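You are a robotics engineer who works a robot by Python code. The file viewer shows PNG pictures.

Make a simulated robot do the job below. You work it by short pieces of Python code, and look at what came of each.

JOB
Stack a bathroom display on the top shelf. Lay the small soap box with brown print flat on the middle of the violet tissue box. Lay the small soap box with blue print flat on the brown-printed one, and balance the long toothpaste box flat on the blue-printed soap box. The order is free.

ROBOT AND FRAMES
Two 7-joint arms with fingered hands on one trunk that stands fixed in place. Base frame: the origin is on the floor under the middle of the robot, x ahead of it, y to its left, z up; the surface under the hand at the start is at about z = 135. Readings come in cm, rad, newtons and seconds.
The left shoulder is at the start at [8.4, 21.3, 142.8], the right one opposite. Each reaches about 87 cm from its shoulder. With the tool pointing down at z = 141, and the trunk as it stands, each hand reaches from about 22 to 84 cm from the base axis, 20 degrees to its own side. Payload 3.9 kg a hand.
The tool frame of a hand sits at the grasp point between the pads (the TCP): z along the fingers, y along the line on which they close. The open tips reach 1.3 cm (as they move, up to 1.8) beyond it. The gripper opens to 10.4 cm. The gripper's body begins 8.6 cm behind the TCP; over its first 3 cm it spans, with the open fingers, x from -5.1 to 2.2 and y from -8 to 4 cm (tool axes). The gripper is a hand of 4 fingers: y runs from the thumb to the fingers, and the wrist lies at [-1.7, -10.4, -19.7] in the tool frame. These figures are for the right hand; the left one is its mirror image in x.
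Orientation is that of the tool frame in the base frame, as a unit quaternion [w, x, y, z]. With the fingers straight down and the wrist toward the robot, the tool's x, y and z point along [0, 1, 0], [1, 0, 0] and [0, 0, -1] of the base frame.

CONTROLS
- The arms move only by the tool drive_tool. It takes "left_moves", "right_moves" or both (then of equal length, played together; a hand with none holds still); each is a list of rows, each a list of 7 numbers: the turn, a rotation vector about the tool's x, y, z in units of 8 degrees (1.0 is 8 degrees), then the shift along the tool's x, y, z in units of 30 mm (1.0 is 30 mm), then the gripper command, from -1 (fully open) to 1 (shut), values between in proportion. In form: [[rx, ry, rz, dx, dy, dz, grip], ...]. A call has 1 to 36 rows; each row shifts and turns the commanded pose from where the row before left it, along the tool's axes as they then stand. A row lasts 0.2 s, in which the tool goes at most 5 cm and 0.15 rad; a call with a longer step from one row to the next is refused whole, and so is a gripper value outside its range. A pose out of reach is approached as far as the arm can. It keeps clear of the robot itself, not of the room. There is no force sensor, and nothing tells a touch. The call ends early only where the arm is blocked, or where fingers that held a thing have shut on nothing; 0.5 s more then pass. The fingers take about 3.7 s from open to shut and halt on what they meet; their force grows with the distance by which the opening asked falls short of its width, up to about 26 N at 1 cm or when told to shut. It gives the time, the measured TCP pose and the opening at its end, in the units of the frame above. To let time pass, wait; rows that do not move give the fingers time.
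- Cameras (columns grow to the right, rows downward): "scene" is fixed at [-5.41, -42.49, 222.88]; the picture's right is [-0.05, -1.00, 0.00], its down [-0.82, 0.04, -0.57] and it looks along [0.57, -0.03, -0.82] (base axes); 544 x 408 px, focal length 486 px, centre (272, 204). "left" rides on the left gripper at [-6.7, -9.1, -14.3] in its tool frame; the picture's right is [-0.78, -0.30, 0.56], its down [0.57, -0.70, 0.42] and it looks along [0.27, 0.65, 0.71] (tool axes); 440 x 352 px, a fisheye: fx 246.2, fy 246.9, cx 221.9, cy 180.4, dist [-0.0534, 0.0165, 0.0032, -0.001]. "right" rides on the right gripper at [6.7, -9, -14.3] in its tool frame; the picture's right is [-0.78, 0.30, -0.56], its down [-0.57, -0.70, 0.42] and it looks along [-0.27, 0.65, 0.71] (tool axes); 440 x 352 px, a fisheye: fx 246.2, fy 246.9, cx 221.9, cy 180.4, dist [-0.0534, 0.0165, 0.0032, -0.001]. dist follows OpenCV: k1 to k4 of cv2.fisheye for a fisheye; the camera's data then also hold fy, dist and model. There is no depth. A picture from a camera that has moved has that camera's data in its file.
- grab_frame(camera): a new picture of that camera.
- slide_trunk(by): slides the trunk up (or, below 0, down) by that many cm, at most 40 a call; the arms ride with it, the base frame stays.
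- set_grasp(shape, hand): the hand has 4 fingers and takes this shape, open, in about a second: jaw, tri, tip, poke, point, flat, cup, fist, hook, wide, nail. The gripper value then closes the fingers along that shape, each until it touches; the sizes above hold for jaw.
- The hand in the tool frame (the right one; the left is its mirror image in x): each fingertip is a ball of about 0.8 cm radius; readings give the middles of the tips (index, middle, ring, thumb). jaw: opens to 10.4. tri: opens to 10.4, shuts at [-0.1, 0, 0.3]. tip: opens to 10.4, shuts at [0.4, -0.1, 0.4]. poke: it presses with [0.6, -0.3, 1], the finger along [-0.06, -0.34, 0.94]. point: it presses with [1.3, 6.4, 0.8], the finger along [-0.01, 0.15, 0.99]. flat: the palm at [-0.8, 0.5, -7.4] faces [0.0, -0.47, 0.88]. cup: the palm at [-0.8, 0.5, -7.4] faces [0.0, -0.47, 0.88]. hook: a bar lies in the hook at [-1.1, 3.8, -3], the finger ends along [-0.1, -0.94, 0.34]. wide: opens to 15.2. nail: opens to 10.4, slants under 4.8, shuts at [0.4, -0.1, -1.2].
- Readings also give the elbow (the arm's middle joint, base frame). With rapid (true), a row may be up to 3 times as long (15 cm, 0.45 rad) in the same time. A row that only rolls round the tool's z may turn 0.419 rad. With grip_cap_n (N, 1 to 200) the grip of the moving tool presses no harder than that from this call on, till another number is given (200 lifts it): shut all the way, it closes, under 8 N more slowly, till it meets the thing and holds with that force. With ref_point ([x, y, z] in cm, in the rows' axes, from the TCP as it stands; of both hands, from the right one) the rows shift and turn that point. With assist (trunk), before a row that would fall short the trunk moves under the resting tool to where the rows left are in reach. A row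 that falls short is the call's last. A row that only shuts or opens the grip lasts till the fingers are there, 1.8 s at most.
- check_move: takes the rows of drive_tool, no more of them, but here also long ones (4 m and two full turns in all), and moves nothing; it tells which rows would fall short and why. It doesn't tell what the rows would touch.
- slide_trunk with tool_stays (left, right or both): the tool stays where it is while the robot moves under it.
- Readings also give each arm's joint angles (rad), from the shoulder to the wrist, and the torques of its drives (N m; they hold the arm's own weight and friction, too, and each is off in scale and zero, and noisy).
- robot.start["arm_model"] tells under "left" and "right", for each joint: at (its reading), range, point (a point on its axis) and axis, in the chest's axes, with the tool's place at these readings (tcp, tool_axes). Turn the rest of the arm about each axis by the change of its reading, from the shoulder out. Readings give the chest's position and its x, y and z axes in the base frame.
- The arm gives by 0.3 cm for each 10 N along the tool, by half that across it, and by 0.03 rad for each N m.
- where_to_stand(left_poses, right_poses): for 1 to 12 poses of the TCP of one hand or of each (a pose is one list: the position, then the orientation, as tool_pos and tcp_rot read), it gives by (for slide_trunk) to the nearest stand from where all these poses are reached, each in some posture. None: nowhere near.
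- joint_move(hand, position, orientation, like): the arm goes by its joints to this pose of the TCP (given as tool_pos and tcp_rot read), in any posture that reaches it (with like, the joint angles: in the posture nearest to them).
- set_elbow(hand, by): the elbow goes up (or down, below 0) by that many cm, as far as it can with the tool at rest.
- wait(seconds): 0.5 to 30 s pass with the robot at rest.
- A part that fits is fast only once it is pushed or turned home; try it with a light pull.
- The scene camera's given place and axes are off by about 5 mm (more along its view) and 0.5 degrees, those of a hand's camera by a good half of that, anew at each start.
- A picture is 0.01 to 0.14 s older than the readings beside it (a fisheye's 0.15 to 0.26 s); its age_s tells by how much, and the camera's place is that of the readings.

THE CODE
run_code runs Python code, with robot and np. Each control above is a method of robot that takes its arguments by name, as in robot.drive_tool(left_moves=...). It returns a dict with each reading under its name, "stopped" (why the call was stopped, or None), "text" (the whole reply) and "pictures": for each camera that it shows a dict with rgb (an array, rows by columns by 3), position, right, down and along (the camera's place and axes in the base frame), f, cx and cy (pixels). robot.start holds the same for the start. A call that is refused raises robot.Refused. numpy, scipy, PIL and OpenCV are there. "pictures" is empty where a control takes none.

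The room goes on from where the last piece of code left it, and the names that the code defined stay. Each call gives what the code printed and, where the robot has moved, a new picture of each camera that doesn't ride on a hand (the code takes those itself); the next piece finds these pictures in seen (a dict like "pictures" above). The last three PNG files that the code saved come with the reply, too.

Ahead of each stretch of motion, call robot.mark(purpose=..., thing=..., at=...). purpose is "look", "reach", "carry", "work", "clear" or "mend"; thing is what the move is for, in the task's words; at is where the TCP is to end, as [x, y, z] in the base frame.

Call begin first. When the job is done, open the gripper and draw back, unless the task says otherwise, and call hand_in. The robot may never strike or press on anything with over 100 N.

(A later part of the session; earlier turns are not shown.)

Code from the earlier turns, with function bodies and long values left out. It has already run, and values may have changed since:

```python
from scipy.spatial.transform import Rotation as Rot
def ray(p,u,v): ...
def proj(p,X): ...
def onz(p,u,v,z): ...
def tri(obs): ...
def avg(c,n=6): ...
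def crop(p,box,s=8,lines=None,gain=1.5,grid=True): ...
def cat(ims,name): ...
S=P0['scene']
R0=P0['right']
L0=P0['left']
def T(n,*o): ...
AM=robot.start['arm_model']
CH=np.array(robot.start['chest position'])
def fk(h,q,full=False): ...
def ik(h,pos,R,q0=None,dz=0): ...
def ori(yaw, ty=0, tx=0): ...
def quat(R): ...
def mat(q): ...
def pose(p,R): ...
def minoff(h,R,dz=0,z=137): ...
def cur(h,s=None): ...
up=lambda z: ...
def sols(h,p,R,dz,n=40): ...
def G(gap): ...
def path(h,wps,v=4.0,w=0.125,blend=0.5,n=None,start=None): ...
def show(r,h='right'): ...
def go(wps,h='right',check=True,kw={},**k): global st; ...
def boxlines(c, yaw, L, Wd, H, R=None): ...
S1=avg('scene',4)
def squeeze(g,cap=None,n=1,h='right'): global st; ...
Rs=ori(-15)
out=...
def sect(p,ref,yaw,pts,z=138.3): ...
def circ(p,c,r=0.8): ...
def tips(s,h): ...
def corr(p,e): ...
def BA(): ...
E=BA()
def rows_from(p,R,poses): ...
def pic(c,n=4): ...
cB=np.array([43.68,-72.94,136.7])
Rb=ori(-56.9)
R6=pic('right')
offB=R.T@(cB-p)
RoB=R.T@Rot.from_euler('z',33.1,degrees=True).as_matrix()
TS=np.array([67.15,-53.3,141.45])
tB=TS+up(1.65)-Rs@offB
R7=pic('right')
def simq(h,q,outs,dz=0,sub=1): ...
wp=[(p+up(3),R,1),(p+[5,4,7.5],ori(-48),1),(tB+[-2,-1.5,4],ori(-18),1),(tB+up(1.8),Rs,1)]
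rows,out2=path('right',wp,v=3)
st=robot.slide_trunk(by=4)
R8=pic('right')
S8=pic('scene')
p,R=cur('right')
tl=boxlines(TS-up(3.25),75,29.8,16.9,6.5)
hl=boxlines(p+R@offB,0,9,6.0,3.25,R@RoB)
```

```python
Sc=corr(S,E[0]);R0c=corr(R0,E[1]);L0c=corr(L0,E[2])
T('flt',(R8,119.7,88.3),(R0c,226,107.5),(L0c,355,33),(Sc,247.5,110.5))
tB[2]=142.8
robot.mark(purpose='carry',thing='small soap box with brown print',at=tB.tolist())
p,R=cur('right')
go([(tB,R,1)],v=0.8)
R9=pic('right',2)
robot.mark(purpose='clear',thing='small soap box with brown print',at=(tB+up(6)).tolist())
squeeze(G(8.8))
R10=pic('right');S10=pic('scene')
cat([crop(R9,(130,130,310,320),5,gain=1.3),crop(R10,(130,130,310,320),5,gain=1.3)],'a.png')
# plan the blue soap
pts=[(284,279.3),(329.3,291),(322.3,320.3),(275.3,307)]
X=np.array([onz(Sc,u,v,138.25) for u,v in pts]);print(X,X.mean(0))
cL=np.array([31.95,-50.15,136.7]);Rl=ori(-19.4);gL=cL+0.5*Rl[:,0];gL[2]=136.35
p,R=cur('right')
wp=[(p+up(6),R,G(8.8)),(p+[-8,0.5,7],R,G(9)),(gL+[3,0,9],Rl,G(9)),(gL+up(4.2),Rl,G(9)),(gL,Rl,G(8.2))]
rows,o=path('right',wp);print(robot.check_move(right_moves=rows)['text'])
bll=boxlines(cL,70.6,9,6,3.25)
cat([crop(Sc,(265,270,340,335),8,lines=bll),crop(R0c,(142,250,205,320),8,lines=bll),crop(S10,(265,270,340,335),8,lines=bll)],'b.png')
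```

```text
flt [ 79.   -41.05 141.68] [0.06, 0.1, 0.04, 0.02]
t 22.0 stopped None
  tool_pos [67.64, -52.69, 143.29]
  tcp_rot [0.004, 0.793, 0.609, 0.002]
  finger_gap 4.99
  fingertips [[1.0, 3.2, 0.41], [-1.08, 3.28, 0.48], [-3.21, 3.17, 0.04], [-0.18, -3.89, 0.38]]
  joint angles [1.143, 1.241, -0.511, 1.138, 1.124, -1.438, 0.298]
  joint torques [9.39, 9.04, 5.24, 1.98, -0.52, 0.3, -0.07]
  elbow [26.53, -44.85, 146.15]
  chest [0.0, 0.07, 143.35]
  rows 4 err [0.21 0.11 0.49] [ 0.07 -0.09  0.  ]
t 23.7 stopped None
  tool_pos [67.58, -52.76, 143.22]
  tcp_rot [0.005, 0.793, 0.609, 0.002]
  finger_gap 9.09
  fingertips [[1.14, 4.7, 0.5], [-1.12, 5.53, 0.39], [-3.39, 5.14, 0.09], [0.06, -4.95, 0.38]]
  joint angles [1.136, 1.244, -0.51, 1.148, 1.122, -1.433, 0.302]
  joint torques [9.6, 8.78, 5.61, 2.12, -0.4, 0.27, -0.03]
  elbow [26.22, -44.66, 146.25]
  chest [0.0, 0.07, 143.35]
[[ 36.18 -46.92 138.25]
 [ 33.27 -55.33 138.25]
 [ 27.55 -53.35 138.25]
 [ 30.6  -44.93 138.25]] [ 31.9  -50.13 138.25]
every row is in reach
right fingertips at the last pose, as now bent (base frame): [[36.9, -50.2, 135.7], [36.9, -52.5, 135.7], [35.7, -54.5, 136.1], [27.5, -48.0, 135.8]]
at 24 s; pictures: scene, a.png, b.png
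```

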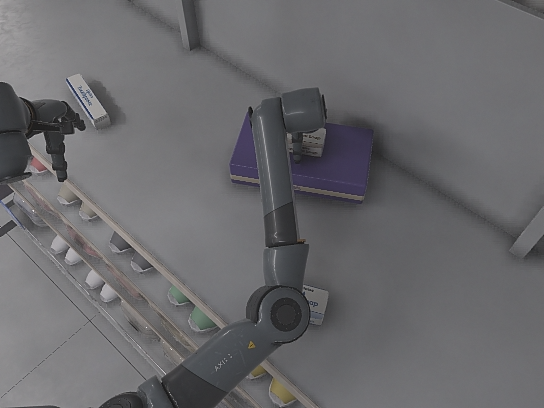

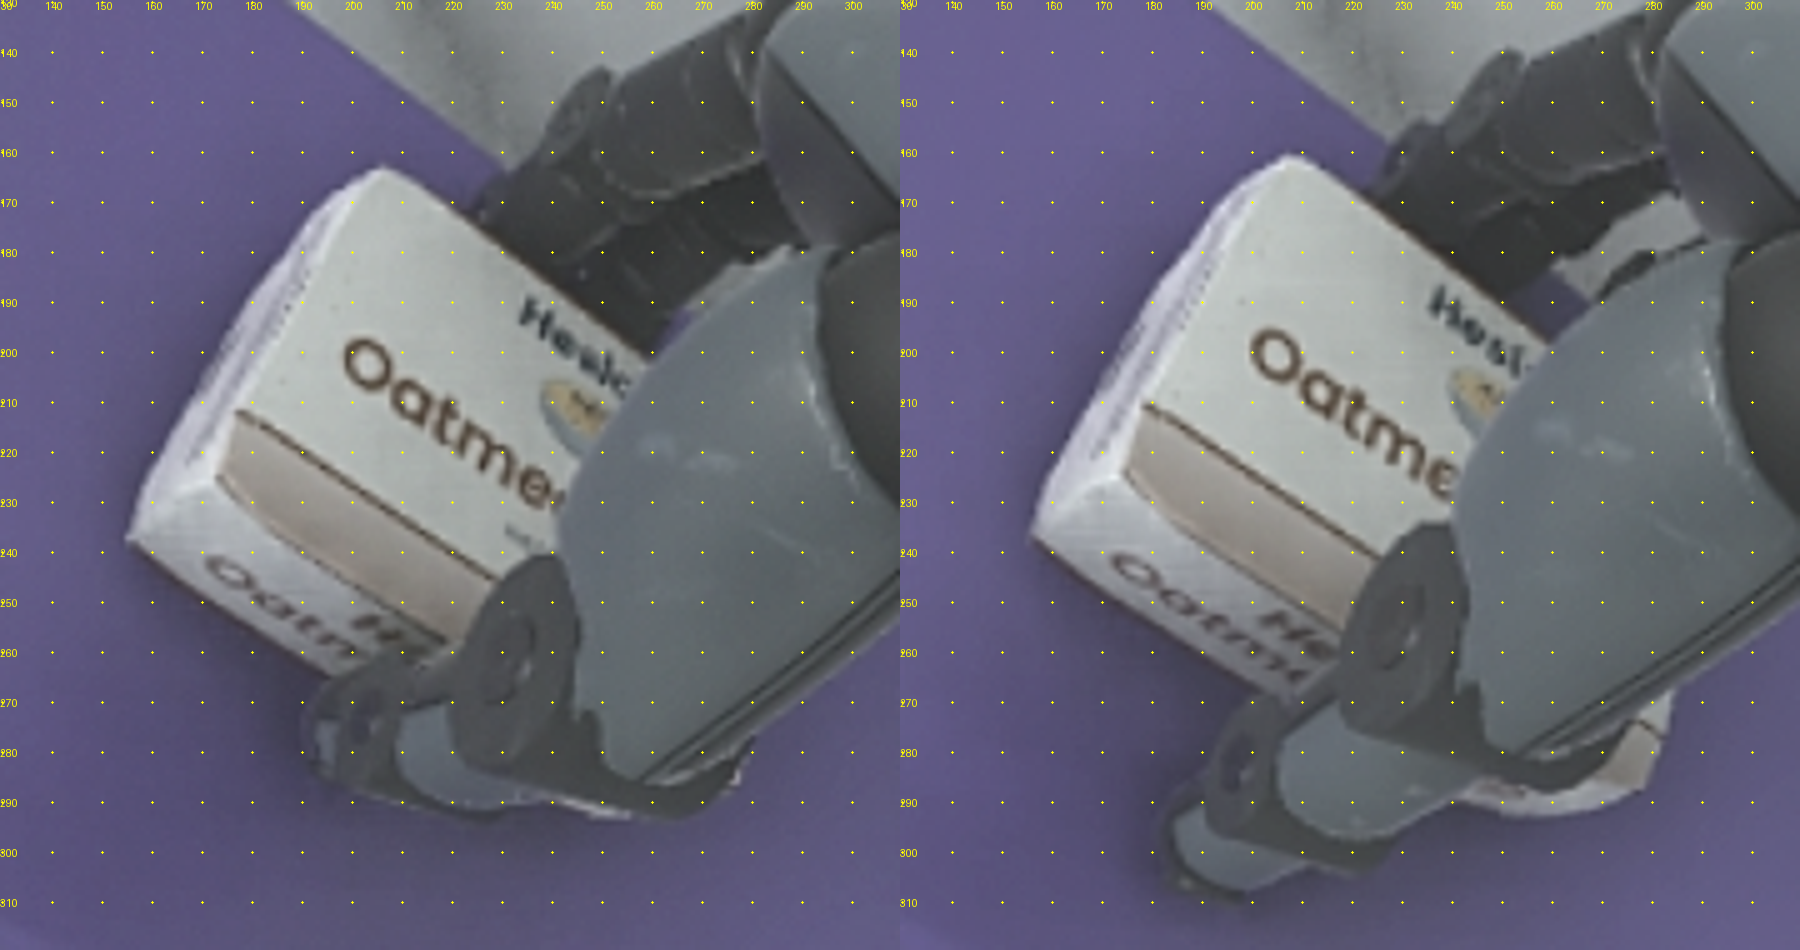

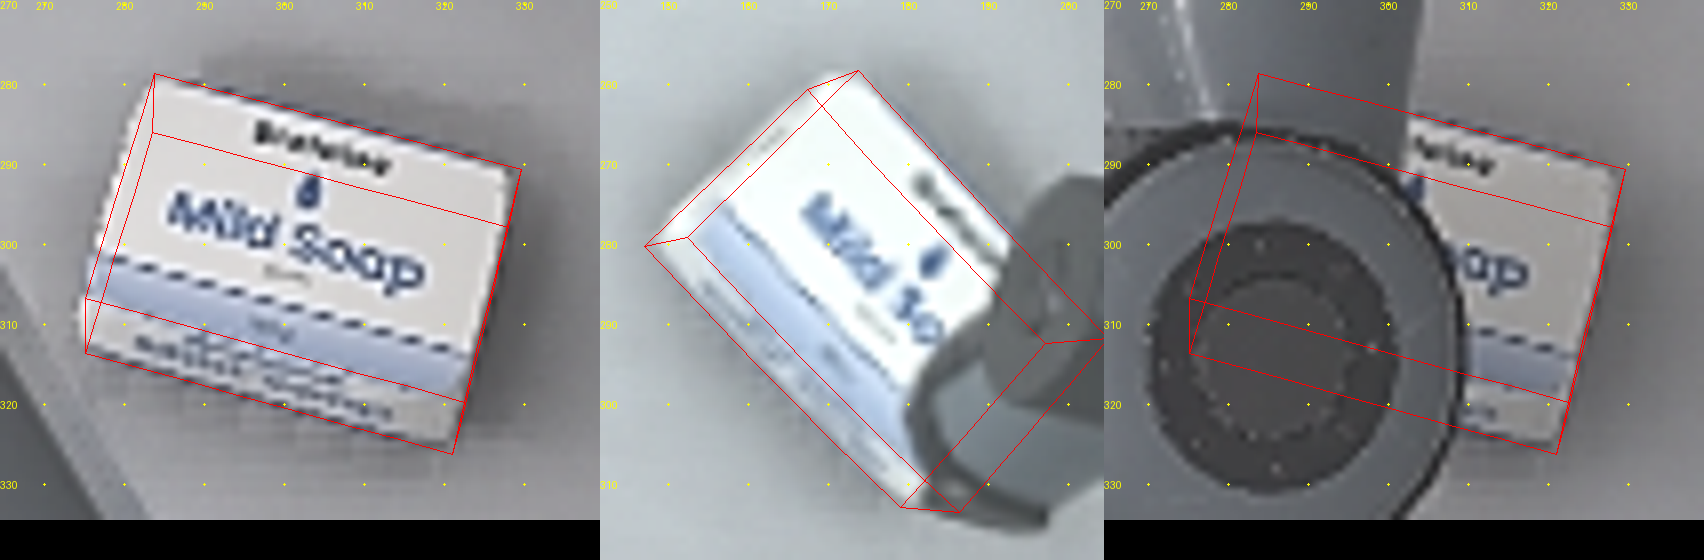

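```python
def jac(h,q):
    X,R=fk(h,q);J=np.zeros((6,7))
    for i in range(7):
        d=np.zeros(7);d[i]=1e-5;X2,R2=fk(h,q+d);J[:3,i]=(X2-X)/1e-5;J[3:,i]=Rot.from_matrix(R2@R.T).as_rotvec()/1e-5
    return X,R,J
def simd(h,q,outs,dz,Wt=np.ones(7)):
    q=np.array(q,float);res=[];rg=np.array(AM[h]['range'])
    for p,R,g in outs:
        for k in range(12):
            X,Rc,J=jac(h,q);e=np.r_[p-X-CH-up(dz),30*Rot.from_matrix(R@Rc.T).as_rotvec()];J[3:]*=30
            w=Wt.copy()
            for _ in range(2):
                Jw=J*w;dq=w*(Jw.T@np.linalg.solve(Jw@Jw.T+0.05*np.eye(6),e*min(1,1/max(np.linalg.norm(e),1e-6))))
                w[(q+dq<rg[:,0])|(q+dq>rg[:,1])]=0
            q=np.clip(q+dq,rg[:,0],rg[:,1])
        res.append((q.copy(),fk(h,q,True)[2][3]+CH+up(dz),np.linalg.norm(e)))
    return res
nn=np.array([.707,-.707,0])
_,o_=path('right',[(np.array([47.2,-70.1,145.8]),ori(-51),1),(tB+[-2,-1.5,3.4],ori(-18),1),(tB+up(1.5),Rs,1)],v=3,start=(np.array([44.19,-72.63,142.59]),Rb))
print('check',simd('right',[0.487,2.169,-0.642,1.464,1.684,-1.079,0.808],o_,4)[-1])
print('check',simd('right',[0.499, 2.199, -0.731, 1.515, 1.616, -1.094, 1.033],out[:4]+[(np.array([47.17,-69.83,147.03]),ori(-58.06),1)],0)[-1])
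for oo,a in zip(o,simd('right',st['right_joint angles'],o,4)): print(oo[0],a[0],a[1],round(a[1]@nn-45.2,1),round(a[2],2))
for q,e in sols('right',gL,Rl,4,50): print(q,e)
```

```text
check (array([ 1.19,  1.25, -0.55,  1.11,  1.15, -1.45,  0.29]), array([ 26.69, -44.69, 147.23]), np.float64(3.880142815014487e-14))
check (array([ 0.76,  1.76, -0.28,  1.28,  1.19, -1.62,  0.74]), array([ 13.17, -49.73, 147.61]), np.float64(2.2335275677441283e-14))
[ 67.57 -52.76 144.71] [ 1.19  1.23 -0.52  1.1   1.12 -1.46  0.28] [ 26.95 -44.51 147.04] 5.3 0.0
[ 67.32 -52.74 147.49] [ 1.28  1.22 -0.54  1.04  1.11 -1.5   0.25] [ 27.68 -43.73 148.53] 5.3 0.0
[ 65.22 -52.61 149.38] [ 1.26  1.27 -0.5   1.13  1.14 -1.56  0.28] [ 26.34 -44.75 148.86] 5.1 0.0
[ 61.64 -52.38 149.91] [ 1.12  1.39 -0.41  1.32  1.21 -1.59  0.34] [ 23.   -46.99 148.37] 4.3 0.0
[ 57.96 -52.08 149.82] [ 0.95  1.52 -0.29  1.49  1.32 -1.58  0.42] [ 18.96 -48.85 148.45] 2.7 0.0
[ 54.3  -51.7  149.17] [ 0.65  1.7  -0.1   1.65  1.47 -1.5   0.49] [ 13.78 -50.   149.96] -0.1 0.0
[ 50.64 -51.32 148.44] [ 0.16  1.69  0.41  1.76  1.47 -1.54  0.52] [ 10.61 -50.67 148.56] -1.9 0.0
[ 46.98 -50.93 147.71] [ 0.06  1.53  0.63  1.89  1.37 -1.69  0.54] [  9.94 -51.18 144.08] -2.0 0.0
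[ 43.33 -50.54 146.98] [-0.01  1.41  0.78  2.01  1.33 -1.81  0.54] [  8.93 -51.13 140.74] -2.7 0.0
[ 39.67 -50.16 146.25] [-0.06  1.3   0.9   2.13  1.31 -1.91  0.54] [  7.82 -50.78 137.94] -3.8 0.0
[ 36.2  -49.82 145.25] [-0.1   1.2   1.01  2.23  1.31 -1.99  0.54] [  6.66 -50.17 135.34] -5.0 0.0
[ 33.68 -49.69 142.89] [-0.18  1.1   1.08  2.33  1.3  -2.    0.51] [  4.61 -49.16 132.65] -7.2 0.0
[ 32.38 -49.68 139.79] [-0.24  0.98  1.09  2.4   1.25 -1.98  0.47] [  2.83 -47.64 129.83] -9.5 0.0
[ 32.15 -49.68 137.51] [-0.28  0.91  1.07  2.44  1.2  -1.94  0.44] [  1.61 -46.51 128.25] -11.2 0.0
[ 32.12 -49.68 136.35] [-0.3   0.88  1.05  2.46  1.18 -1.92  0.42] [  0.99 -45.92 127.55] -12.0 0.0
[-0.22  0.84  1.03  2.46  1.13 -1.99  0.39] [  2.94 -45.4  126.27]
[-0.22  0.84  1.03  2.46  1.13 -1.99  0.39] [  2.94 -45.4  126.27]
[-0.22  0.84  1.03  2.46  1.13 -1.99  0.39] [  2.94 -45.4  126.27]
[-0.22  0.84  1.03  2.46  1.13 -1.99  0.39] [  2.9  -45.41 126.3 ]
[-0.44  0.93  1.11  2.46  1.25 -1.81  0.46] [ -2.07 -46.55 130.  ]
[-0.62  1.03  1.27  2.09 -1.78  1.65 -2.98] [ -4.96 -47.52 134.52]
[-0.78  1.03  1.25  2.45  1.38 -1.55  0.51] [ -7.63 -46.88 136.44]
[-0.76  1.07  1.3   2.08 -1.72  1.55 -2.96] [ -6.8  -47.48 137.04]
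[-0.91  1.06  1.31  2.45  1.42 -1.46  0.53] [ -9.22 -46.66 139.06]
[-1.06  1.08  1.39  2.45  1.46 -1.36  0.54] [-10.64 -46.23 141.99]
[-1.13  1.09  1.42  2.45  1.49 -1.31  0.54] [-11.24 -45.94 143.49]
[-1.13  1.13  1.44  2.07 -1.55  1.3  -2.95] [-10.38 -46.52 144.13]
[ 1.56  0.13  1.39  2.17 -1.09 -1.99 -1.4 ] [ 38.01 -19.74 144.89]
[ 1.56  0.13  1.39  2.17 -1.09 -1.99 -1.4 ] [ 38.01 -19.74 144.89]
[ 1.64  0.13  1.44  2.16 -1.15 -1.92 -1.44] [ 37.9  -18.89 147.18]
[ 1.65  0.13  1.45  2.16 -1.15 -1.91 -1.45] [ 37.88 -18.81 147.42]
[2.95 0.44 2.   2.49 1.35 0.7  1.25] [ 14.02 -19.47 175.58]
[2.95 0.44 2.   2.49 1.35 0.7  1.25] [ 14.02 -19.47 175.58]
at 24 s; pictures: none, as the robot has not moved
```

```python
def swivel(h,q,by,dz):
    q=np.array(q,float);X0,R0_=fk(h,q);z0=fk(h,q,True)[2][3][2]
    for i in range(300):
        z=fk(h,q,True)[2][3][2]
        if (z-z0-by)*np.sign(by)>=0:break
        X,Rc,J=jac(h,q);nv=np.linalg.svd(J)[2][-1]
        s=np.sign(fk(h,q+1e-3*nv,True)[2][3][2]-z)*np.sign(by)
        q=q+0.02*s*nv+np.linalg.pinv(J)@np.r_[X0-X,Rot.from_matrix(R0_@Rc.T).as_rotvec()]
    return q
def clr(e):
    n=e@nn-45.2;z=e[2]-135
    return z if n>0 else (np.hypot(n,z) if z>0 else -n)
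p,R=cur('right')
for ty in [0,10]:
  Rl2=ori(-19.4,ty)
  wp=[(p+up(6),R,G(8.8)),(p+[-8,0.5,7],R,G(9)),(gL+[3,0,9],Rl2,G(9)),(gL+up(4.2),Rl2,G(9)),(gL,Rl2,G(8.2))]
  rows,o=path('right',wp)
  for by in [0,1,2,3,5,8,11]:
    q=swivel('right',st['right_joint angles'],by,4) if by else st['right_joint angles']
    a=simd('right',q,o,4); b=simd('right',a[-1][0],o[::-1][:-1],4)
    print(ty,by,'end',a[-1][0],a[-1][1],'err',round(max(x[2] for x in a),2),'clr',round(min(clr(x[1]) for x in a),1),'| back err',round(max(x[2] for x in b[2:]),2),round(min(clr(x[1]) for x in b),1),b[-1][1])
```

```text
0 0 end [-0.3   0.88  1.05  2.46  1.18 -1.92  0.42] [  0.99 -45.92 127.55] err 0.0 clr 4.8 | back err 0.46 5.2 [ 24.26 -39.34 157.75]
0 1 end [ 1.06  2.56 -1.03  2.51  1.89 -0.82  0.52] [ -4.9  -41.94 160.55] err 13.41 clr 13.0 | back err 11.73 11.1 [ 23.52 -43.75 157.62]
0 2 end [ 1.68  2.55 -1.46  2.51  1.63 -1.18  0.54] [ -6.78 -45.27 151.53] err 12.18 clr 10.9 | back err 13.33 18.4 [ 23.8  -44.19 156.35]
0 3 end [ 0.76  2.57 -0.79  2.51  1.99 -0.67  0.52] [ -1.73 -40.55 164.03] err 17.39 clr 12.4 | back err 9.77 19.2 [ 24.49 -44.64 154.17]
0 5 end [ 1.1   2.56 -1.09  2.51  1.88 -0.83  0.51] [ -5.31 -42.22 159.83] err 12.89 clr 12.6 | back err 11.57 11.4 [ 24.33 -44.58 154.61]
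0 8 end [ 1.86  2.57 -1.64  2.51  1.57 -1.23  0.54] [ -6.6  -45.92 148.55] err 12.92 clr 19.6 | back err 11.14 14.4 [ 23.27 -42.58 159.91]
0 11 end [ 1.85  2.56 -1.62  2.51  1.57 -1.24  0.54] [ -6.45 -45.99 148.77] err 11.17 clr 14.0 | back err 7.2 12.6 [ 23.28 -42.82 159.51]
10 0 end [-0.24  0.82  1.11  2.39  1.28 -1.93  0.44] [  1.99 -45.05 126.04] err 0.0 clr 4.3 | back err 0.0 4.3 [ 27.5  -43.84 148.75]
10 1 end [ 1.66  2.56 -1.43  2.51  1.74 -1.08  0.55] [ -7.17 -44.97 151.7 ] err 13.14 clr 13.0 | back err 11.51 19.6 [ 23.74 -44.11 156.6 ]
10 2 end [ 2.58  2.56 -2.2   2.5   1.36 -1.52  0.61] [  0.74 -48.31 139.79] err 14.01 clr 11.6 | back err 13.18 16.5 [ 23.56 -43.84 157.4 ]
10 3 end [ 2.09  2.56 -1.81  2.51  1.56 -1.27  0.58] [ -4.87 -47.01 145.28] err 12.26 clr 14.8 | back err 12.4 18.0 [ 23.91 -44.3  155.96]
10 5 end [ 1.7   2.56 -1.54  2.51  1.73 -1.05  0.56] [ -7.05 -45.25 150.88] err 11.74 clr 12.7 | back err 11.46 16.2 [ 23.99 -44.37 155.66]
10 8 end [ 1.23  2.57 -1.21  2.51  1.93 -0.8   0.5 ] [ -6.2  -42.86 158.01] err 14.98 clr 15.9 | back err 11.21 18.9 [ 23.63 -43.95 157.09]
10 11 end [ 1.85  2.56 -1.64  2.51  1.66 -1.14  0.57] [ -6.44 -46.01 148.64] err 12.06 clr 16.8 | back err 11.01 16.7 [ 23.37 -43.33 158.57]
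at 24 s; pictures: none, as the robot has not moved
```

```python
p,R=cur('right');q_=st['right_joint angles']
for dz in [4,7,9.2]:
  for name,mid in [('low',[gL+[3,0,9]]),('high',[gL+[4,0,20]]),('left',[np.array([46,-43,151.]),gL+[0,2,10]]),('left2',[np.array([46,-38,151.]),gL+[0,4,9]]),('lowest',[np.array([47,-50,145.]),gL+[3,0,5]])]:
    s0=p+up(dz-4)
    wp=[(p+up(6),R,-1),(p+[-8,0.5,7],R,-1)]+[(m,Rl,-1) for m in mid]+[(gL+up(4.2),Rl,-1),(gL,Rl,-1)]
    rows,o=path('right',wp,v=3,start=(s0,R))
    a=simd('right',q_,o,dz); b=simd('right',a[-1][0],o[::-1],dz)
    print(dz,name,'end',a[-1][0],a[-1][1],'err',round(max(x[2] for x in a),2),'clr',round(min(clr(x[1]) for x in a),1),'| back err',round(max(x[2] for x in b[2:]),2),round(min(clr(x[1]) for x in b),1),b[-1][1])
print()
for dz in [-4,0,4,9]:
  for ty,tx in [(0,0),(10,0),(20,0),(0,-6),(10,-6)]:
    q,e=ik('right',gL,ori(-19.4,ty,tx),[2.0,2.5,-1.6,2.3,1.6,-1.4,.5],dz);print(dz,ty,tx,q,round(e,2))
```

```text
4 low end [-0.3   0.87  1.05  2.46  1.17 -1.92  0.42] [  1.1  -45.89 127.47] err 0.0 clr 4.6 | back err 0.41 5.1 [ 24.4  -39.39 157.48]
4 high end [-0.37  0.9   1.08  2.46  1.21 -1.86  0.44] [ -0.6  -46.28 128.75] err 0.0 clr 6.5 | back err 0.45 6.5 [ 24.4  -39.39 157.48]
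4 left end [-0.39  0.91  1.08  2.46  1.22 -1.85  0.44] [ -0.9  -46.34 128.99] err 0.0 clr 5.1 | back err 0.43 6.8 [ 24.4  -39.38 157.48]
4 left2 end [-0.39  0.91  1.09  2.46  1.22 -1.85  0.45] [ -0.97 -46.35 129.05] err 0.0 clr 5.2 | back err 0.47 6.7 [ 24.4  -39.39 157.48]
4 lowest end [-0.31  0.88  1.06  2.46  1.18 -1.91  0.42] [  0.66 -46.   127.79] err 0.0 clr 5.0 | back err 0.0 5.0 [ 28.19 -43.57 145.2 ]
7 low end [-0.39  0.81  1.01  2.49  1.12 -1.82  0.39] [ -1.42 -44.56 129.62] err 0.0 clr 6.9 | back err 0.0 6.9 [ 26.62 -44.77 149.97]
7 high end [-0.39  0.81  1.02  2.49  1.12 -1.82  0.4 ] [ -1.59 -44.61 129.76] err 0.0 clr 7.4 | back err 0.0 7.3 [ 24.34 -39.41 160.52]
7 left end [-0.39  0.81  1.02  2.49  1.12 -1.82  0.4 ] [ -1.58 -44.61 129.75] err 0.0 clr 5.9 | back err 0.0 7.2 [ 24.33 -39.46 160.48]
7 left2 end [-0.39  0.81  1.02  2.49  1.12 -1.82  0.4 ] [ -1.6  -44.61 129.77] err 0.0 clr 5.5 | back err 0.0 7.0 [ 24.33 -39.46 160.47]
7 lowest end [-0.44  0.83  1.03  2.49  1.15 -1.78  0.41] [ -2.53 -44.87 130.59] err 0.0 clr 7.5 | back err 6.29 7.5 [ 26.57 -44.8  150.07]
9.2 low end [-0.47  0.78  0.98  2.5   1.09 -1.73  0.39] [ -3.66 -43.73 131.9 ] err 0.0 clr 8.9 | back err 0.0 8.8 [ 25.99 -45.3  151.38]
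9.2 high end [-0.41  0.75  0.97  2.5   1.06 -1.78  0.36] [ -2.37 -43.3  130.69] err 0.0 clr 8.1 | back err 0.0 8.1 [ 23.42 -39.3  164.16]
9.2 left end [-0.4   0.74  0.96  2.5   1.05 -1.79  0.36] [ -2.05 -43.19 130.42] err 0.0 clr 7.3 | back err 0.0 7.5 [ 23.43 -39.26 164.2 ]
9.2 left2 end [-0.4   0.74  0.96  2.5   1.05 -1.8   0.35] [ -1.96 -43.15 130.34] err 0.0 clr 7.0 | back err 0.0 7.4 [ 23.41 -39.37 164.08]
9.2 lowest end [-0.51  0.8   0.99  2.5   1.11 -1.69  0.4 ] [ -4.54 -44.01 132.81] err 0.0 clr 9.3 | back err 0.0 9.3 [ 25.18 -45.76 152.71]

-4 0 0 [ 2.16  2.55 -1.56  2.32  1.64 -1.61  0.51] 2.56
-4 10 0 [ 2.11  2.55 -1.53  2.21  1.78 -1.55  0.5 ] 3.38
-4 20 0 [ 2.03  2.55 -1.5   2.1   1.95 -1.47  0.47] 4.12
-4 0 -6 [ 2.14  2.55 -1.55  2.3   1.68 -1.65  0.5 ] 0.78
-4 10 -6 [ 2.09  2.55 -1.52  2.2   1.82 -1.59  0.51] 1.59
0 0 0 [ 1.97  2.55 -1.56  2.34  1.63 -1.45  0.53] 4.17
0 10 0 [ 1.91  2.55 -1.53  2.23  1.81 -1.37  0.48] 4.92
0 20 0 [ 1.79  2.55 -1.49  2.11  2.03 -1.27  0.38] 5.46
0 0 -6 [ 1.96  2.55 -1.55  2.33  1.68 -1.5   0.5 ] 2.36
0 10 -6 [ 1.9   2.55 -1.52  2.22  1.84 -1.43  0.48] 3.1
4 0 0 [ 1.76  2.55 -1.56  2.38  1.6  -1.26  0.55] 5.2
4 10 0 [ 1.67  2.55 -1.52  2.25  1.83 -1.15  0.44] 5.83
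4 20 0 [ 1.51  2.55 -1.47  2.12  2.14 -1.03  0.26] 6.07
4 0 -6 [ 1.76  2.55 -1.55  2.36  1.66 -1.32  0.51] 3.39
4 10 -6 [ 1.68  2.55 -1.51  2.25  1.86 -1.24  0.44] 4.03
9 0 0 [ 1.48  2.55 -1.58  2.42  1.53 -0.97  0.6 ] 5.53
9 10 0 [ 1.36  2.55 -1.51  2.29  1.87 -0.83  0.39] 5.94
9 20 0 [ 1.13  2.55 -1.42  2.14  2.39 -0.71  0.01] 5.61
9 0 -6 [ 1.51  2.55 -1.56  2.4   1.62 -1.06  0.54] 3.8
9 10 -6 [ 1.4   2.55 -1.51  2.28  1.89 -0.95  0.4 ] 4.24
at 24 s; pictures: none, as the robot has not moved
```

```python
def armclr(q,dz,h='right'):
    P_=fk(h,q,True)[2]+CH+up(dz)
    return clr(P_[3]),min(clr(x) for x in np.linspace(P_[4],P_[5],8)),min(clr(x) for x in np.linspace(P_[3],P_[4],5))
dz=9.1
for ty in [0,5]:
  for name,mid in [('low',[gL+[3,0,9]]),('lowest',[np.array([47,-50,145.]),gL+[3,0,5]]),('lowest2',[np.array([48,-51,143.5]),gL+[3,0,5]]),('right',[np.array([46,-55,145.]),gL+[1,-3,5.5]])]:
    s0=p+up(dz-4);Rl2=ori(-19.4,ty)
    wp=[(p+up(6),R,-1),(p+[-8,0.5,6],R,-1)]+[(m,Rl2,-1) for m in mid]+[(gL+up(4.2),Rl2,-1),(gL,Rl2,-1)]
    rows,o=path('right',wp,v=3,start=(s0,R))
    a=simd('right',q_,o,dz); b=simd('right',a[-1][0],o[::-1],dz)
    print(ty,name,'end',a[-1][0],a[-1][1],'err',round(max(x[2] for x in a),2),'clr',np.min([armclr(x[0],dz) for x in a],0),'| back err',round(max(x[2] for x in b[2:]),2),np.min([armclr(x[0],dz) for x in b],0),b[-1][1])
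print([ (onz(S10,u,v,135)@nn).round(2) for u,v in [(42,160),(120,235),(180,290),(240,346)]])
print([ (onz(R0c,u,v,135)@nn).round(2) for u,v in [(78,150),(88,230),(110,300)]])
crop(corr(S1,E[0]),(130,240,330,408),6,lines=[np.array([[37.4+t,-26.55+t,z] for t in np.linspace(-30,10,10)]) for z in [135,125,100]]).save('a.png')
```

```text
0 low end [-0.48  0.79  0.99  2.5   1.1  -1.73  0.39] [ -3.79 -43.84 132.01] err 0.0 clr [ 9.   10.11  9.  ] | back err 0.0 [ 8.97 10.11  8.97] [ 27.43 -44.22 149.43]
0 lowest end [-0.52  0.81  1.    2.5   1.12 -1.69  0.4 ] [ -4.61 -44.09 132.87] err 0.0 clr [ 9.41 10.59  9.4 ] | back err 0.0 [ 9.4  10.58  9.39] [ 25.65 -45.51 151.8 ]
0 lowest2 end [-0.54  0.82  1.    2.5   1.12 -1.68  0.41] [ -4.96 -44.19 133.25] err 0.0 clr [ 9.72 10.78  9.62] | back err 0.0 [ 9.71 10.77  9.62] [ 25.17 -45.76 152.68]
0 right end [-0.52  0.81  1.    2.5   1.12 -1.69  0.4 ] [ -4.63 -44.1  132.89] err 0.0 clr [ 9.71 10.61  9.45] | back err 0.0 [ 9.71 10.6   9.44] [ 25.   -45.85 152.92]
5 low end [-0.46  0.76  1.02  2.47  1.17 -1.72  0.39] [ -3.59 -43.43 131.38] err 0.0 clr [8.82 9.76 8.82] | back err 0.0 [8.8  9.76 8.8 ] [ 24.84 -45.91 153.22]
5 lowest end [-0.51  0.78  1.03  2.47  1.19 -1.68  0.41] [ -4.61 -43.73 132.39] err 0.0 clr [ 9.19 10.35  9.19] | back err 0.0 [ 9.18 10.34  9.18] [ 25.72 -45.47 151.7 ]
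5 lowest2 end [-0.53  0.79  1.04  2.47  1.2  -1.66  0.41] [ -5.03 -43.85 132.83] err 0.0 clr [ 9.6  10.58  9.4 ] | back err 0.0 [ 9.6  10.57  9.4 ] [ 25.63 -45.51 151.89]
5 right end [-0.51  0.78  1.03  2.47  1.19 -1.68  0.41] [ -4.62 -43.74 132.4 ] err 0.0 clr [ 9.45 10.39  9.25] | back err 0.0 [ 9.45 10.39  9.24] [ 25.51 -45.59 152.04]
[np.float64(45.18), np.float64(44.56), np.float64(44.55), np.float64(44.41)]
[np.float64(45.19), np.float64(44.77), np.float64(45.19)]
at 24 s; pictures: a.png
```

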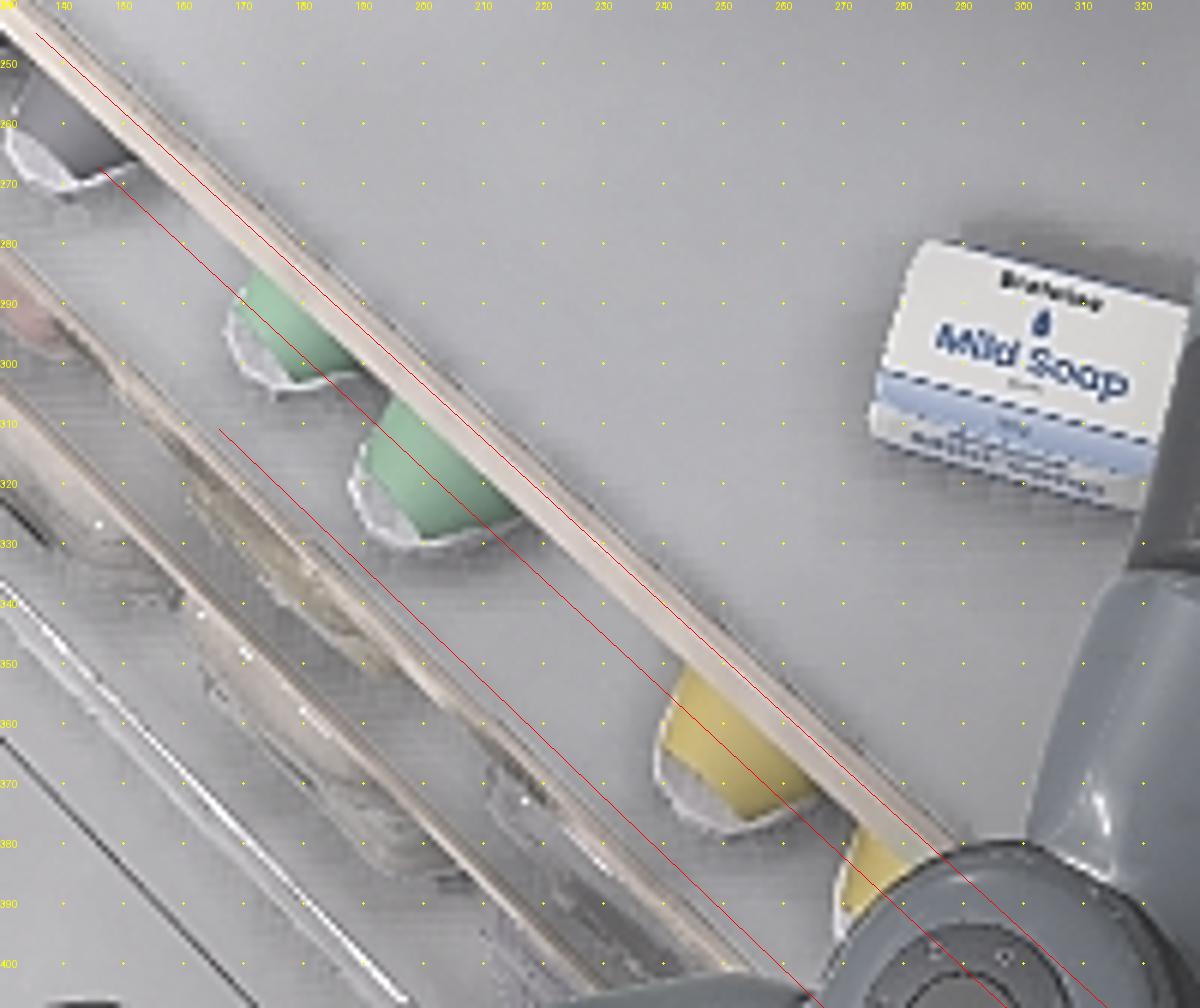

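```python
p,R=cur('right')
robot.mark(purpose='clear',thing='small soap box with brown print',at=(p+up(5.2)).tolist())
st=robot.slide_trunk(by=5.2); show(st)
p,R=cur('right');Rl=ori(-19.4,5)
robot.mark(purpose='reach',thing='small soap box with blue print',at=gL.tolist())
wp=[(np.array([59.,-52.2,148.9]),R,G(9)),(np.array([47,-50.7,144.8]),Rl,G(9)),(gL+[3,0,5.2],Rl,G(9)),(gL+up(4.4),Rl,G(9))]
rows,o=path('right',wp,v=3);a=simd('right',st['right_joint angles'],o,9.15);print(np.min([armclr(x[0],9.15) for x in a],0),a[-1])
if min(np.min([armclr(x[0],9.15) for x in a],0))>8.5 and a[-1][0][1]<1.5:
    go(wp,v=3)
R11=pic('right');S11=pic('scene');L11=pic('left')
crop(R11,(110,120,330,330),4,lines=bll,gain=1.2).save('a.png')
cS=np.array([67.35,-53.25,143.55]);sl=boxlines(cS,75,9,6,3.25)
cat([crop(S11,(265,115,345,175),10,lines=sl)],'b.png')
```

```text
t 24.9 stopped None
  tool_pos [67.62, -52.85, 147.85]
  tcp_rot [0.003, 0.793, 0.609, 0.0]
  finger_gap 8.78
  fingertips [[1.21, 5.14, 0.4], [-1.18, 5.21, 0.39], [-3.39, 5.14, 0.09], [0.02, -5.3, 0.25]]
  joint angles [1.145, 1.25, -0.534, 1.141, 1.138, -1.428, 0.304]
  joint torques [11.74, 10.37, 7.4, 2.87, -0.61, 0.62, -0.02]
  elbow [26.46, -45.34, 151.41]
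  chest [0.07, -0.07, 148.51]
[ 9.17 10.35  9.14] (array([-0.45,  0.89,  1.12,  2.43,  1.3 , -1.78,  0.46]), array([ -2.51, -45.88, 134.26]), np.float64(6.51989577853273e-14))
t 28.6 stopped None
  tool_pos [32.02, -49.36, 141.04]
  tcp_rot [-0.026, 0.815, 0.578, 0.035]
  finger_gap 9.15
  fingertips [[1.17, 5.24, 0.4], [-1.13, 5.23, 0.37], [-3.42, 5.22, 0.13], [0.04, -5.35, 0.26]]
  joint angles [-0.552, 0.929, 1.168, 2.443, 1.353, -1.702, 0.489]
  joint torques [0.78, 11.9, 6.29, 1.02, -0.47, 0.64, 0.06]
  elbow [-4.6, -46.27, 136.08]
  chest [0.01, 0.08, 148.6]
  rows 15 err [-0.1   0.32  0.29] [0.03 0.11 0.09]
at 29 s; pictures: scene, a.png, b.png
```

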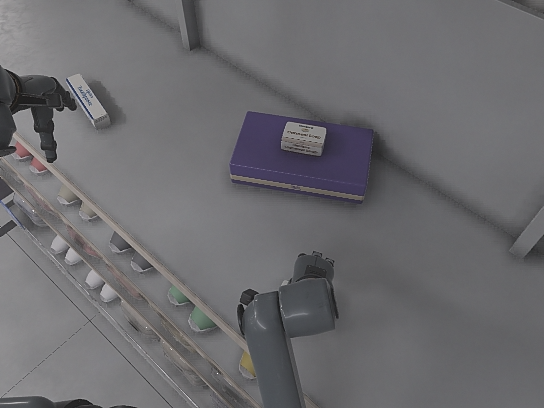

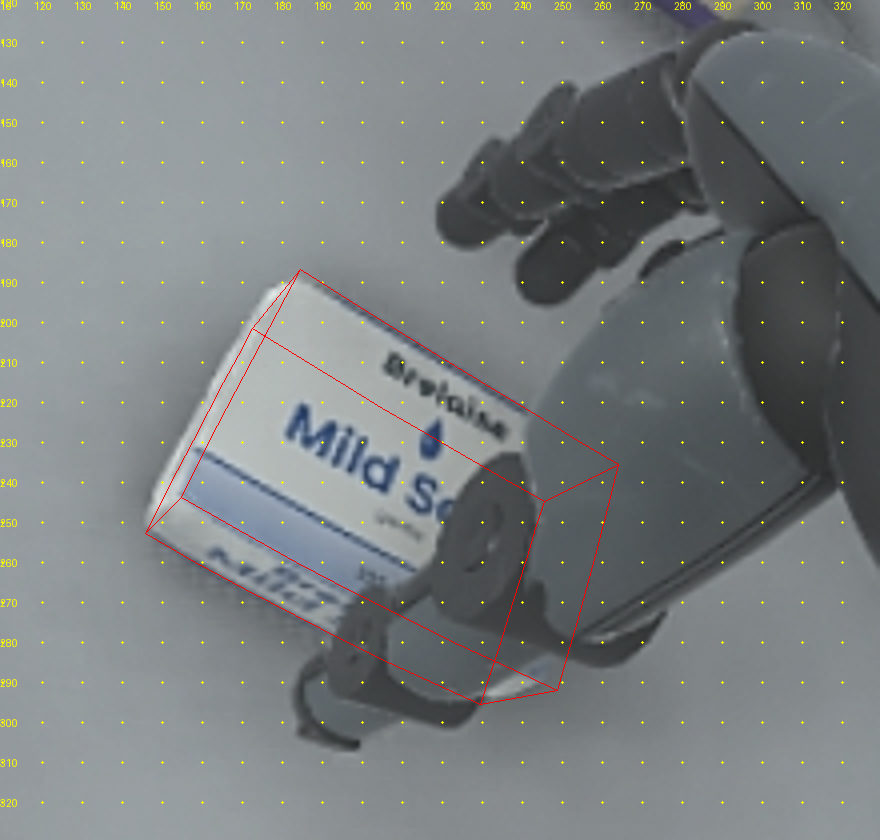

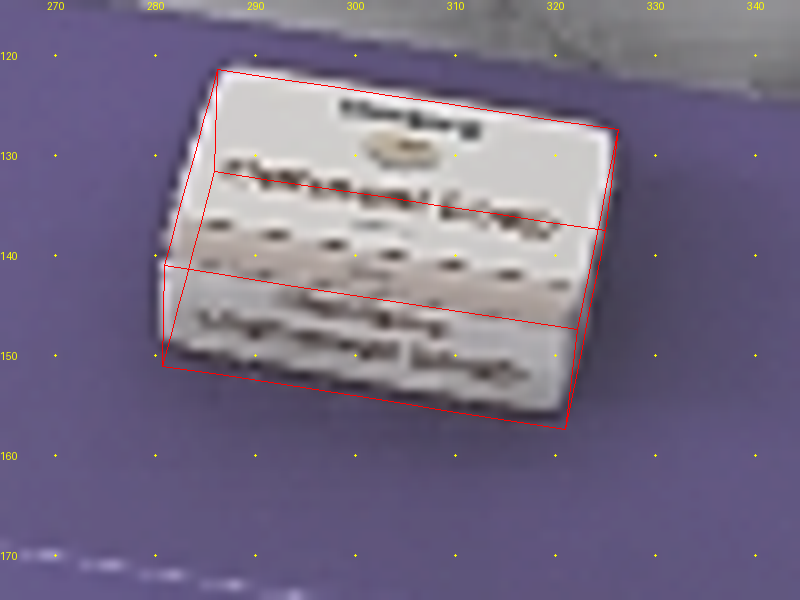

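```python
T('drop',(R11,217.3,230),(Sc,303.4,294),(R0c,183,282.2))
T('M',(R11,187,227),(Sc,288,296.5),(R0c,168.7,275.8))
cL=np.array([32.0,-49.95,136.65]);gL=cL+0.5*ori(-19.4)[:,0];gL[2]=136.4
robot.mark(purpose='reach',thing='small soap box with blue print',at=gL.tolist())
r=go([(gL,Rl,G(8.2))],v=1.5)
if r and not r['stopped'] and abs(st['right_tool_pos'][2]-136.35)<0.3:
    squeeze(1,200)
R12=pic('right')
bll=boxlines(cL,70.6,9,6,3.25)
cat([crop(R12,(130,130,310,320),5,lines=bll+[circ(R12,c) for c in tips(st,'right')],gain=1.3)],'a.png')
```

```text
drop [ 33.01 -50.42 138.1 ] [0.06, 0.03, 0.09]
M [ 32.72 -47.48 138.05] [0.05, 0.07, 0.07]
t 30.0 stopped None
  tool_pos [32.08, -49.59, 136.48]
  tcp_rot [-0.025, 0.815, 0.578, 0.035]
  finger_gap 8.05
  fingertips [[1.09, 4.32, 0.48], [-1.16, 4.64, 0.42], [-3.39, 4.83, 0.14], [0.04, -4.07, 0.41]]
  joint angles [-0.599, 0.824, 1.054, 2.475, 1.232, -1.602, 0.433]
  joint torques [-0.38, 9.73, 5.84, 2.56, -0.43, 0.39, 0.02]
  elbow [-6.09, -44.41, 134.37]
  chest [-0.11, 0.11, 148.65]
  rows 5 err [-0.09 -0.11  0.08] [-0.06  0.04  0.09]
t 31.7 stopped None
  tool_pos [32.24, -49.57, 136.33]
  tcp_rot [-0.025, 0.815, 0.578, 0.035]
  finger_gap 5.64
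  fingertips [[0.97, 3.48, 0.35], [-1.13, 3.51, 0.27], [-3.32, 3.57, -0.07], [0.0, -3.76, 0.35]]
  joint angles [-0.599, 0.824, 1.054, 2.475, 1.232, -1.602, 0.433]
  joint torques [-0.41, 10.39, 5.93, 2.27, -0.39, 0.26, 0.02]
  elbow [-6.09, -44.41, 134.37]
  chest [0.06, 0.07, 148.53]
at 32 s; pictures: scene, a.png
```

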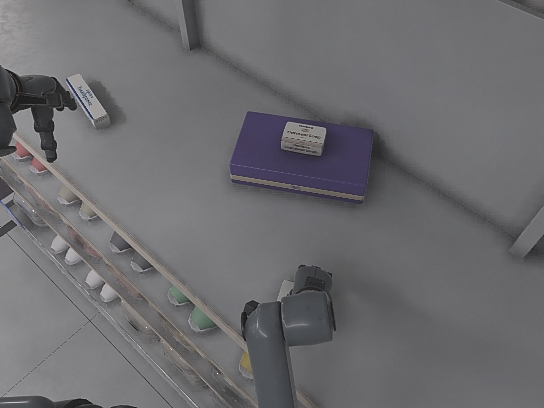

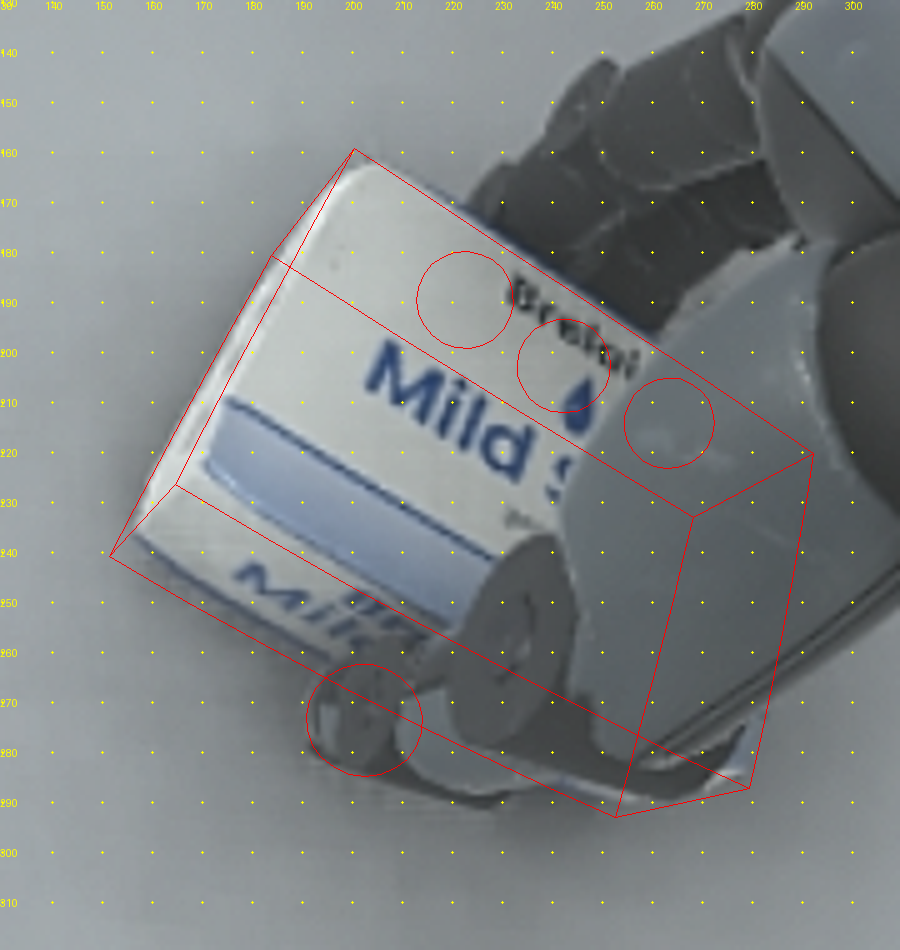

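```python
p,R=cur('right'); pgL,RgL=p,R; cL2=np.array([32.1,-50.1,136.6]); offL=R.T@(cL2-p); RoL=R.T@Rot.from_euler('z',70.3,degrees=True).as_matrix(); print(offL)
cS=np.array([67.35,-53.2,143.6]);Rs2=ori(-14.8,5)
tLp=np.array([cS[0],cS[1],136.6+7.0+3.25])-Rs2@offL;print(tLp)
robot.mark(purpose='carry',thing='small soap box with blue print',at=tLp.tolist())
go([(p+up(2.0),R,1)],v=0.7)
R13=pic('right')
cat([crop(R12,(130,130,310,320),5,gain=1.3),crop(R13,(130,130,310,320),5,gain=1.3)],'a.png')
```

```text
[-0.52  0.04 -0.32]
[ 67.45 -52.66 146.58]
t 33.2 stopped None
  tool_pos [32.29, -49.67, 138.31]
  tcp_rot [-0.027, 0.815, 0.578, 0.035]
  finger_gap 5.59
  fingertips [[0.97, 3.48, 0.35], [-1.13, 3.51, 0.27], [-3.32, 3.57, -0.07], [0.0, -3.76, 0.35]]
  joint angles [-0.572, 0.871, 1.1, 2.459, 1.283, -1.649, 0.457]
  joint torques [0.54, 11.17, 6.89, 2.5, -0.66, 0.89, 0.06]
  elbow [-5.46, -45.28, 135.29]
  chest [0.03, 0.03, 148.53]
  rows 5 err [ 0.05 -0.1  -0.02] [0.19 0.13 0.01]
at 33 s; pictures: scene, a.png
```

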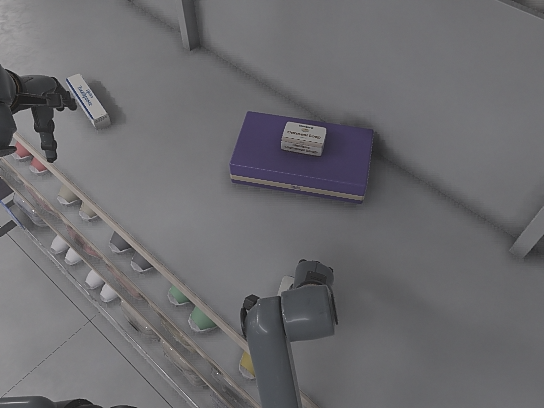

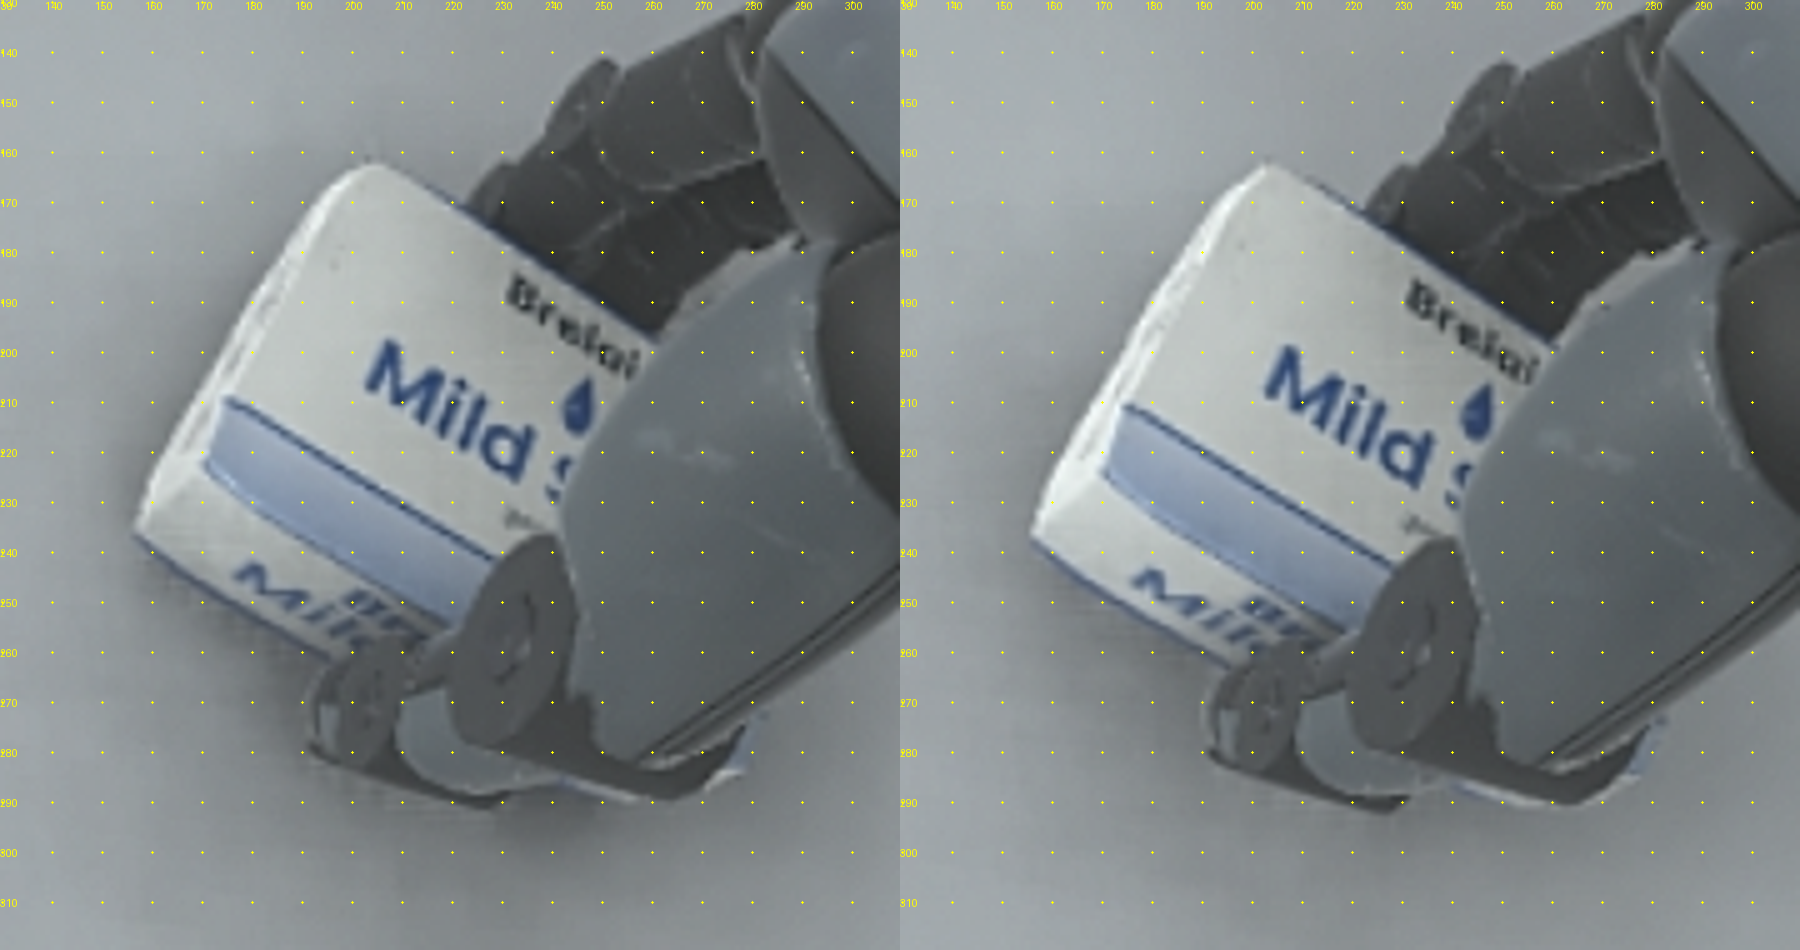

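```python
p,R=cur('right')
wp=[(p+[1,0,2],R,1),(np.array([46,-50.8,144.8]),R,1),(np.array([57,-51.8,149.2]),Rs2,1),(tLp+[-2,0.1,2.7],Rs2,1),(tLp+up(1.5),Rs2,1)]
rows,o=path('right',wp,v=2.8);a=simd('right',st['right_joint angles'],o,9.15);cl=np.min([armclr(x[0],9.15) for x in a],0);print(cl,a[-1],max(x[2] for x in a))
robot.mark(purpose='carry',thing='small soap box with blue print',at=tLp.tolist())
if cl.min()>8.5: go(wp,v=2.8)
R14=pic('right');S14=pic('scene')
p,R=cur('right')
sl=boxlines(cS,75.2,9,6,3.25);hl=boxlines(p+R@offL,0,9,6.0,3.15,R@RoL)
cat([crop(S14,(265,95,345,175),10,lines=sl+hl,gain=1.4),crop(R14,(110,130,310,320),5,lines=sl+hl,gain=1.3)],'b.png')
```

```text
[11.03 11.58 10.9 ] (array([-1.15,  2.56,  1.03,  0.76,  2.21, -1.02,  0.13]), array([ 24.39, -39.52, 162.47]), np.float64(0.07587523369906933)) 0.07587523369906933
t 37.2 stopped None
  tool_pos [67.49, -52.66, 148.23]
  tcp_rot [-0.024, 0.794, 0.606, 0.035]
  finger_gap 5.55
  fingertips [[0.97, 3.48, 0.35], [-1.13, 3.39, 0.33], [-3.27, 3.37, 0.03], [0.0, -3.76, 0.35]]
  joint angles [-1.161, 2.56, 1.056, 0.766, 2.182, -1.019, 0.147]
  joint torques [11.18, -0.76, 5.19, -6.15, -0.56, 0.89, 0.03]
  elbow [24.27, -39.54, 162.54]
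  chest [0.05, 0.08, 148.55]
  rows 16 err [0.04 0.   0.15] [-0.2  -0.2  -0.51]
at 37 s; pictures: scene, b.png
```

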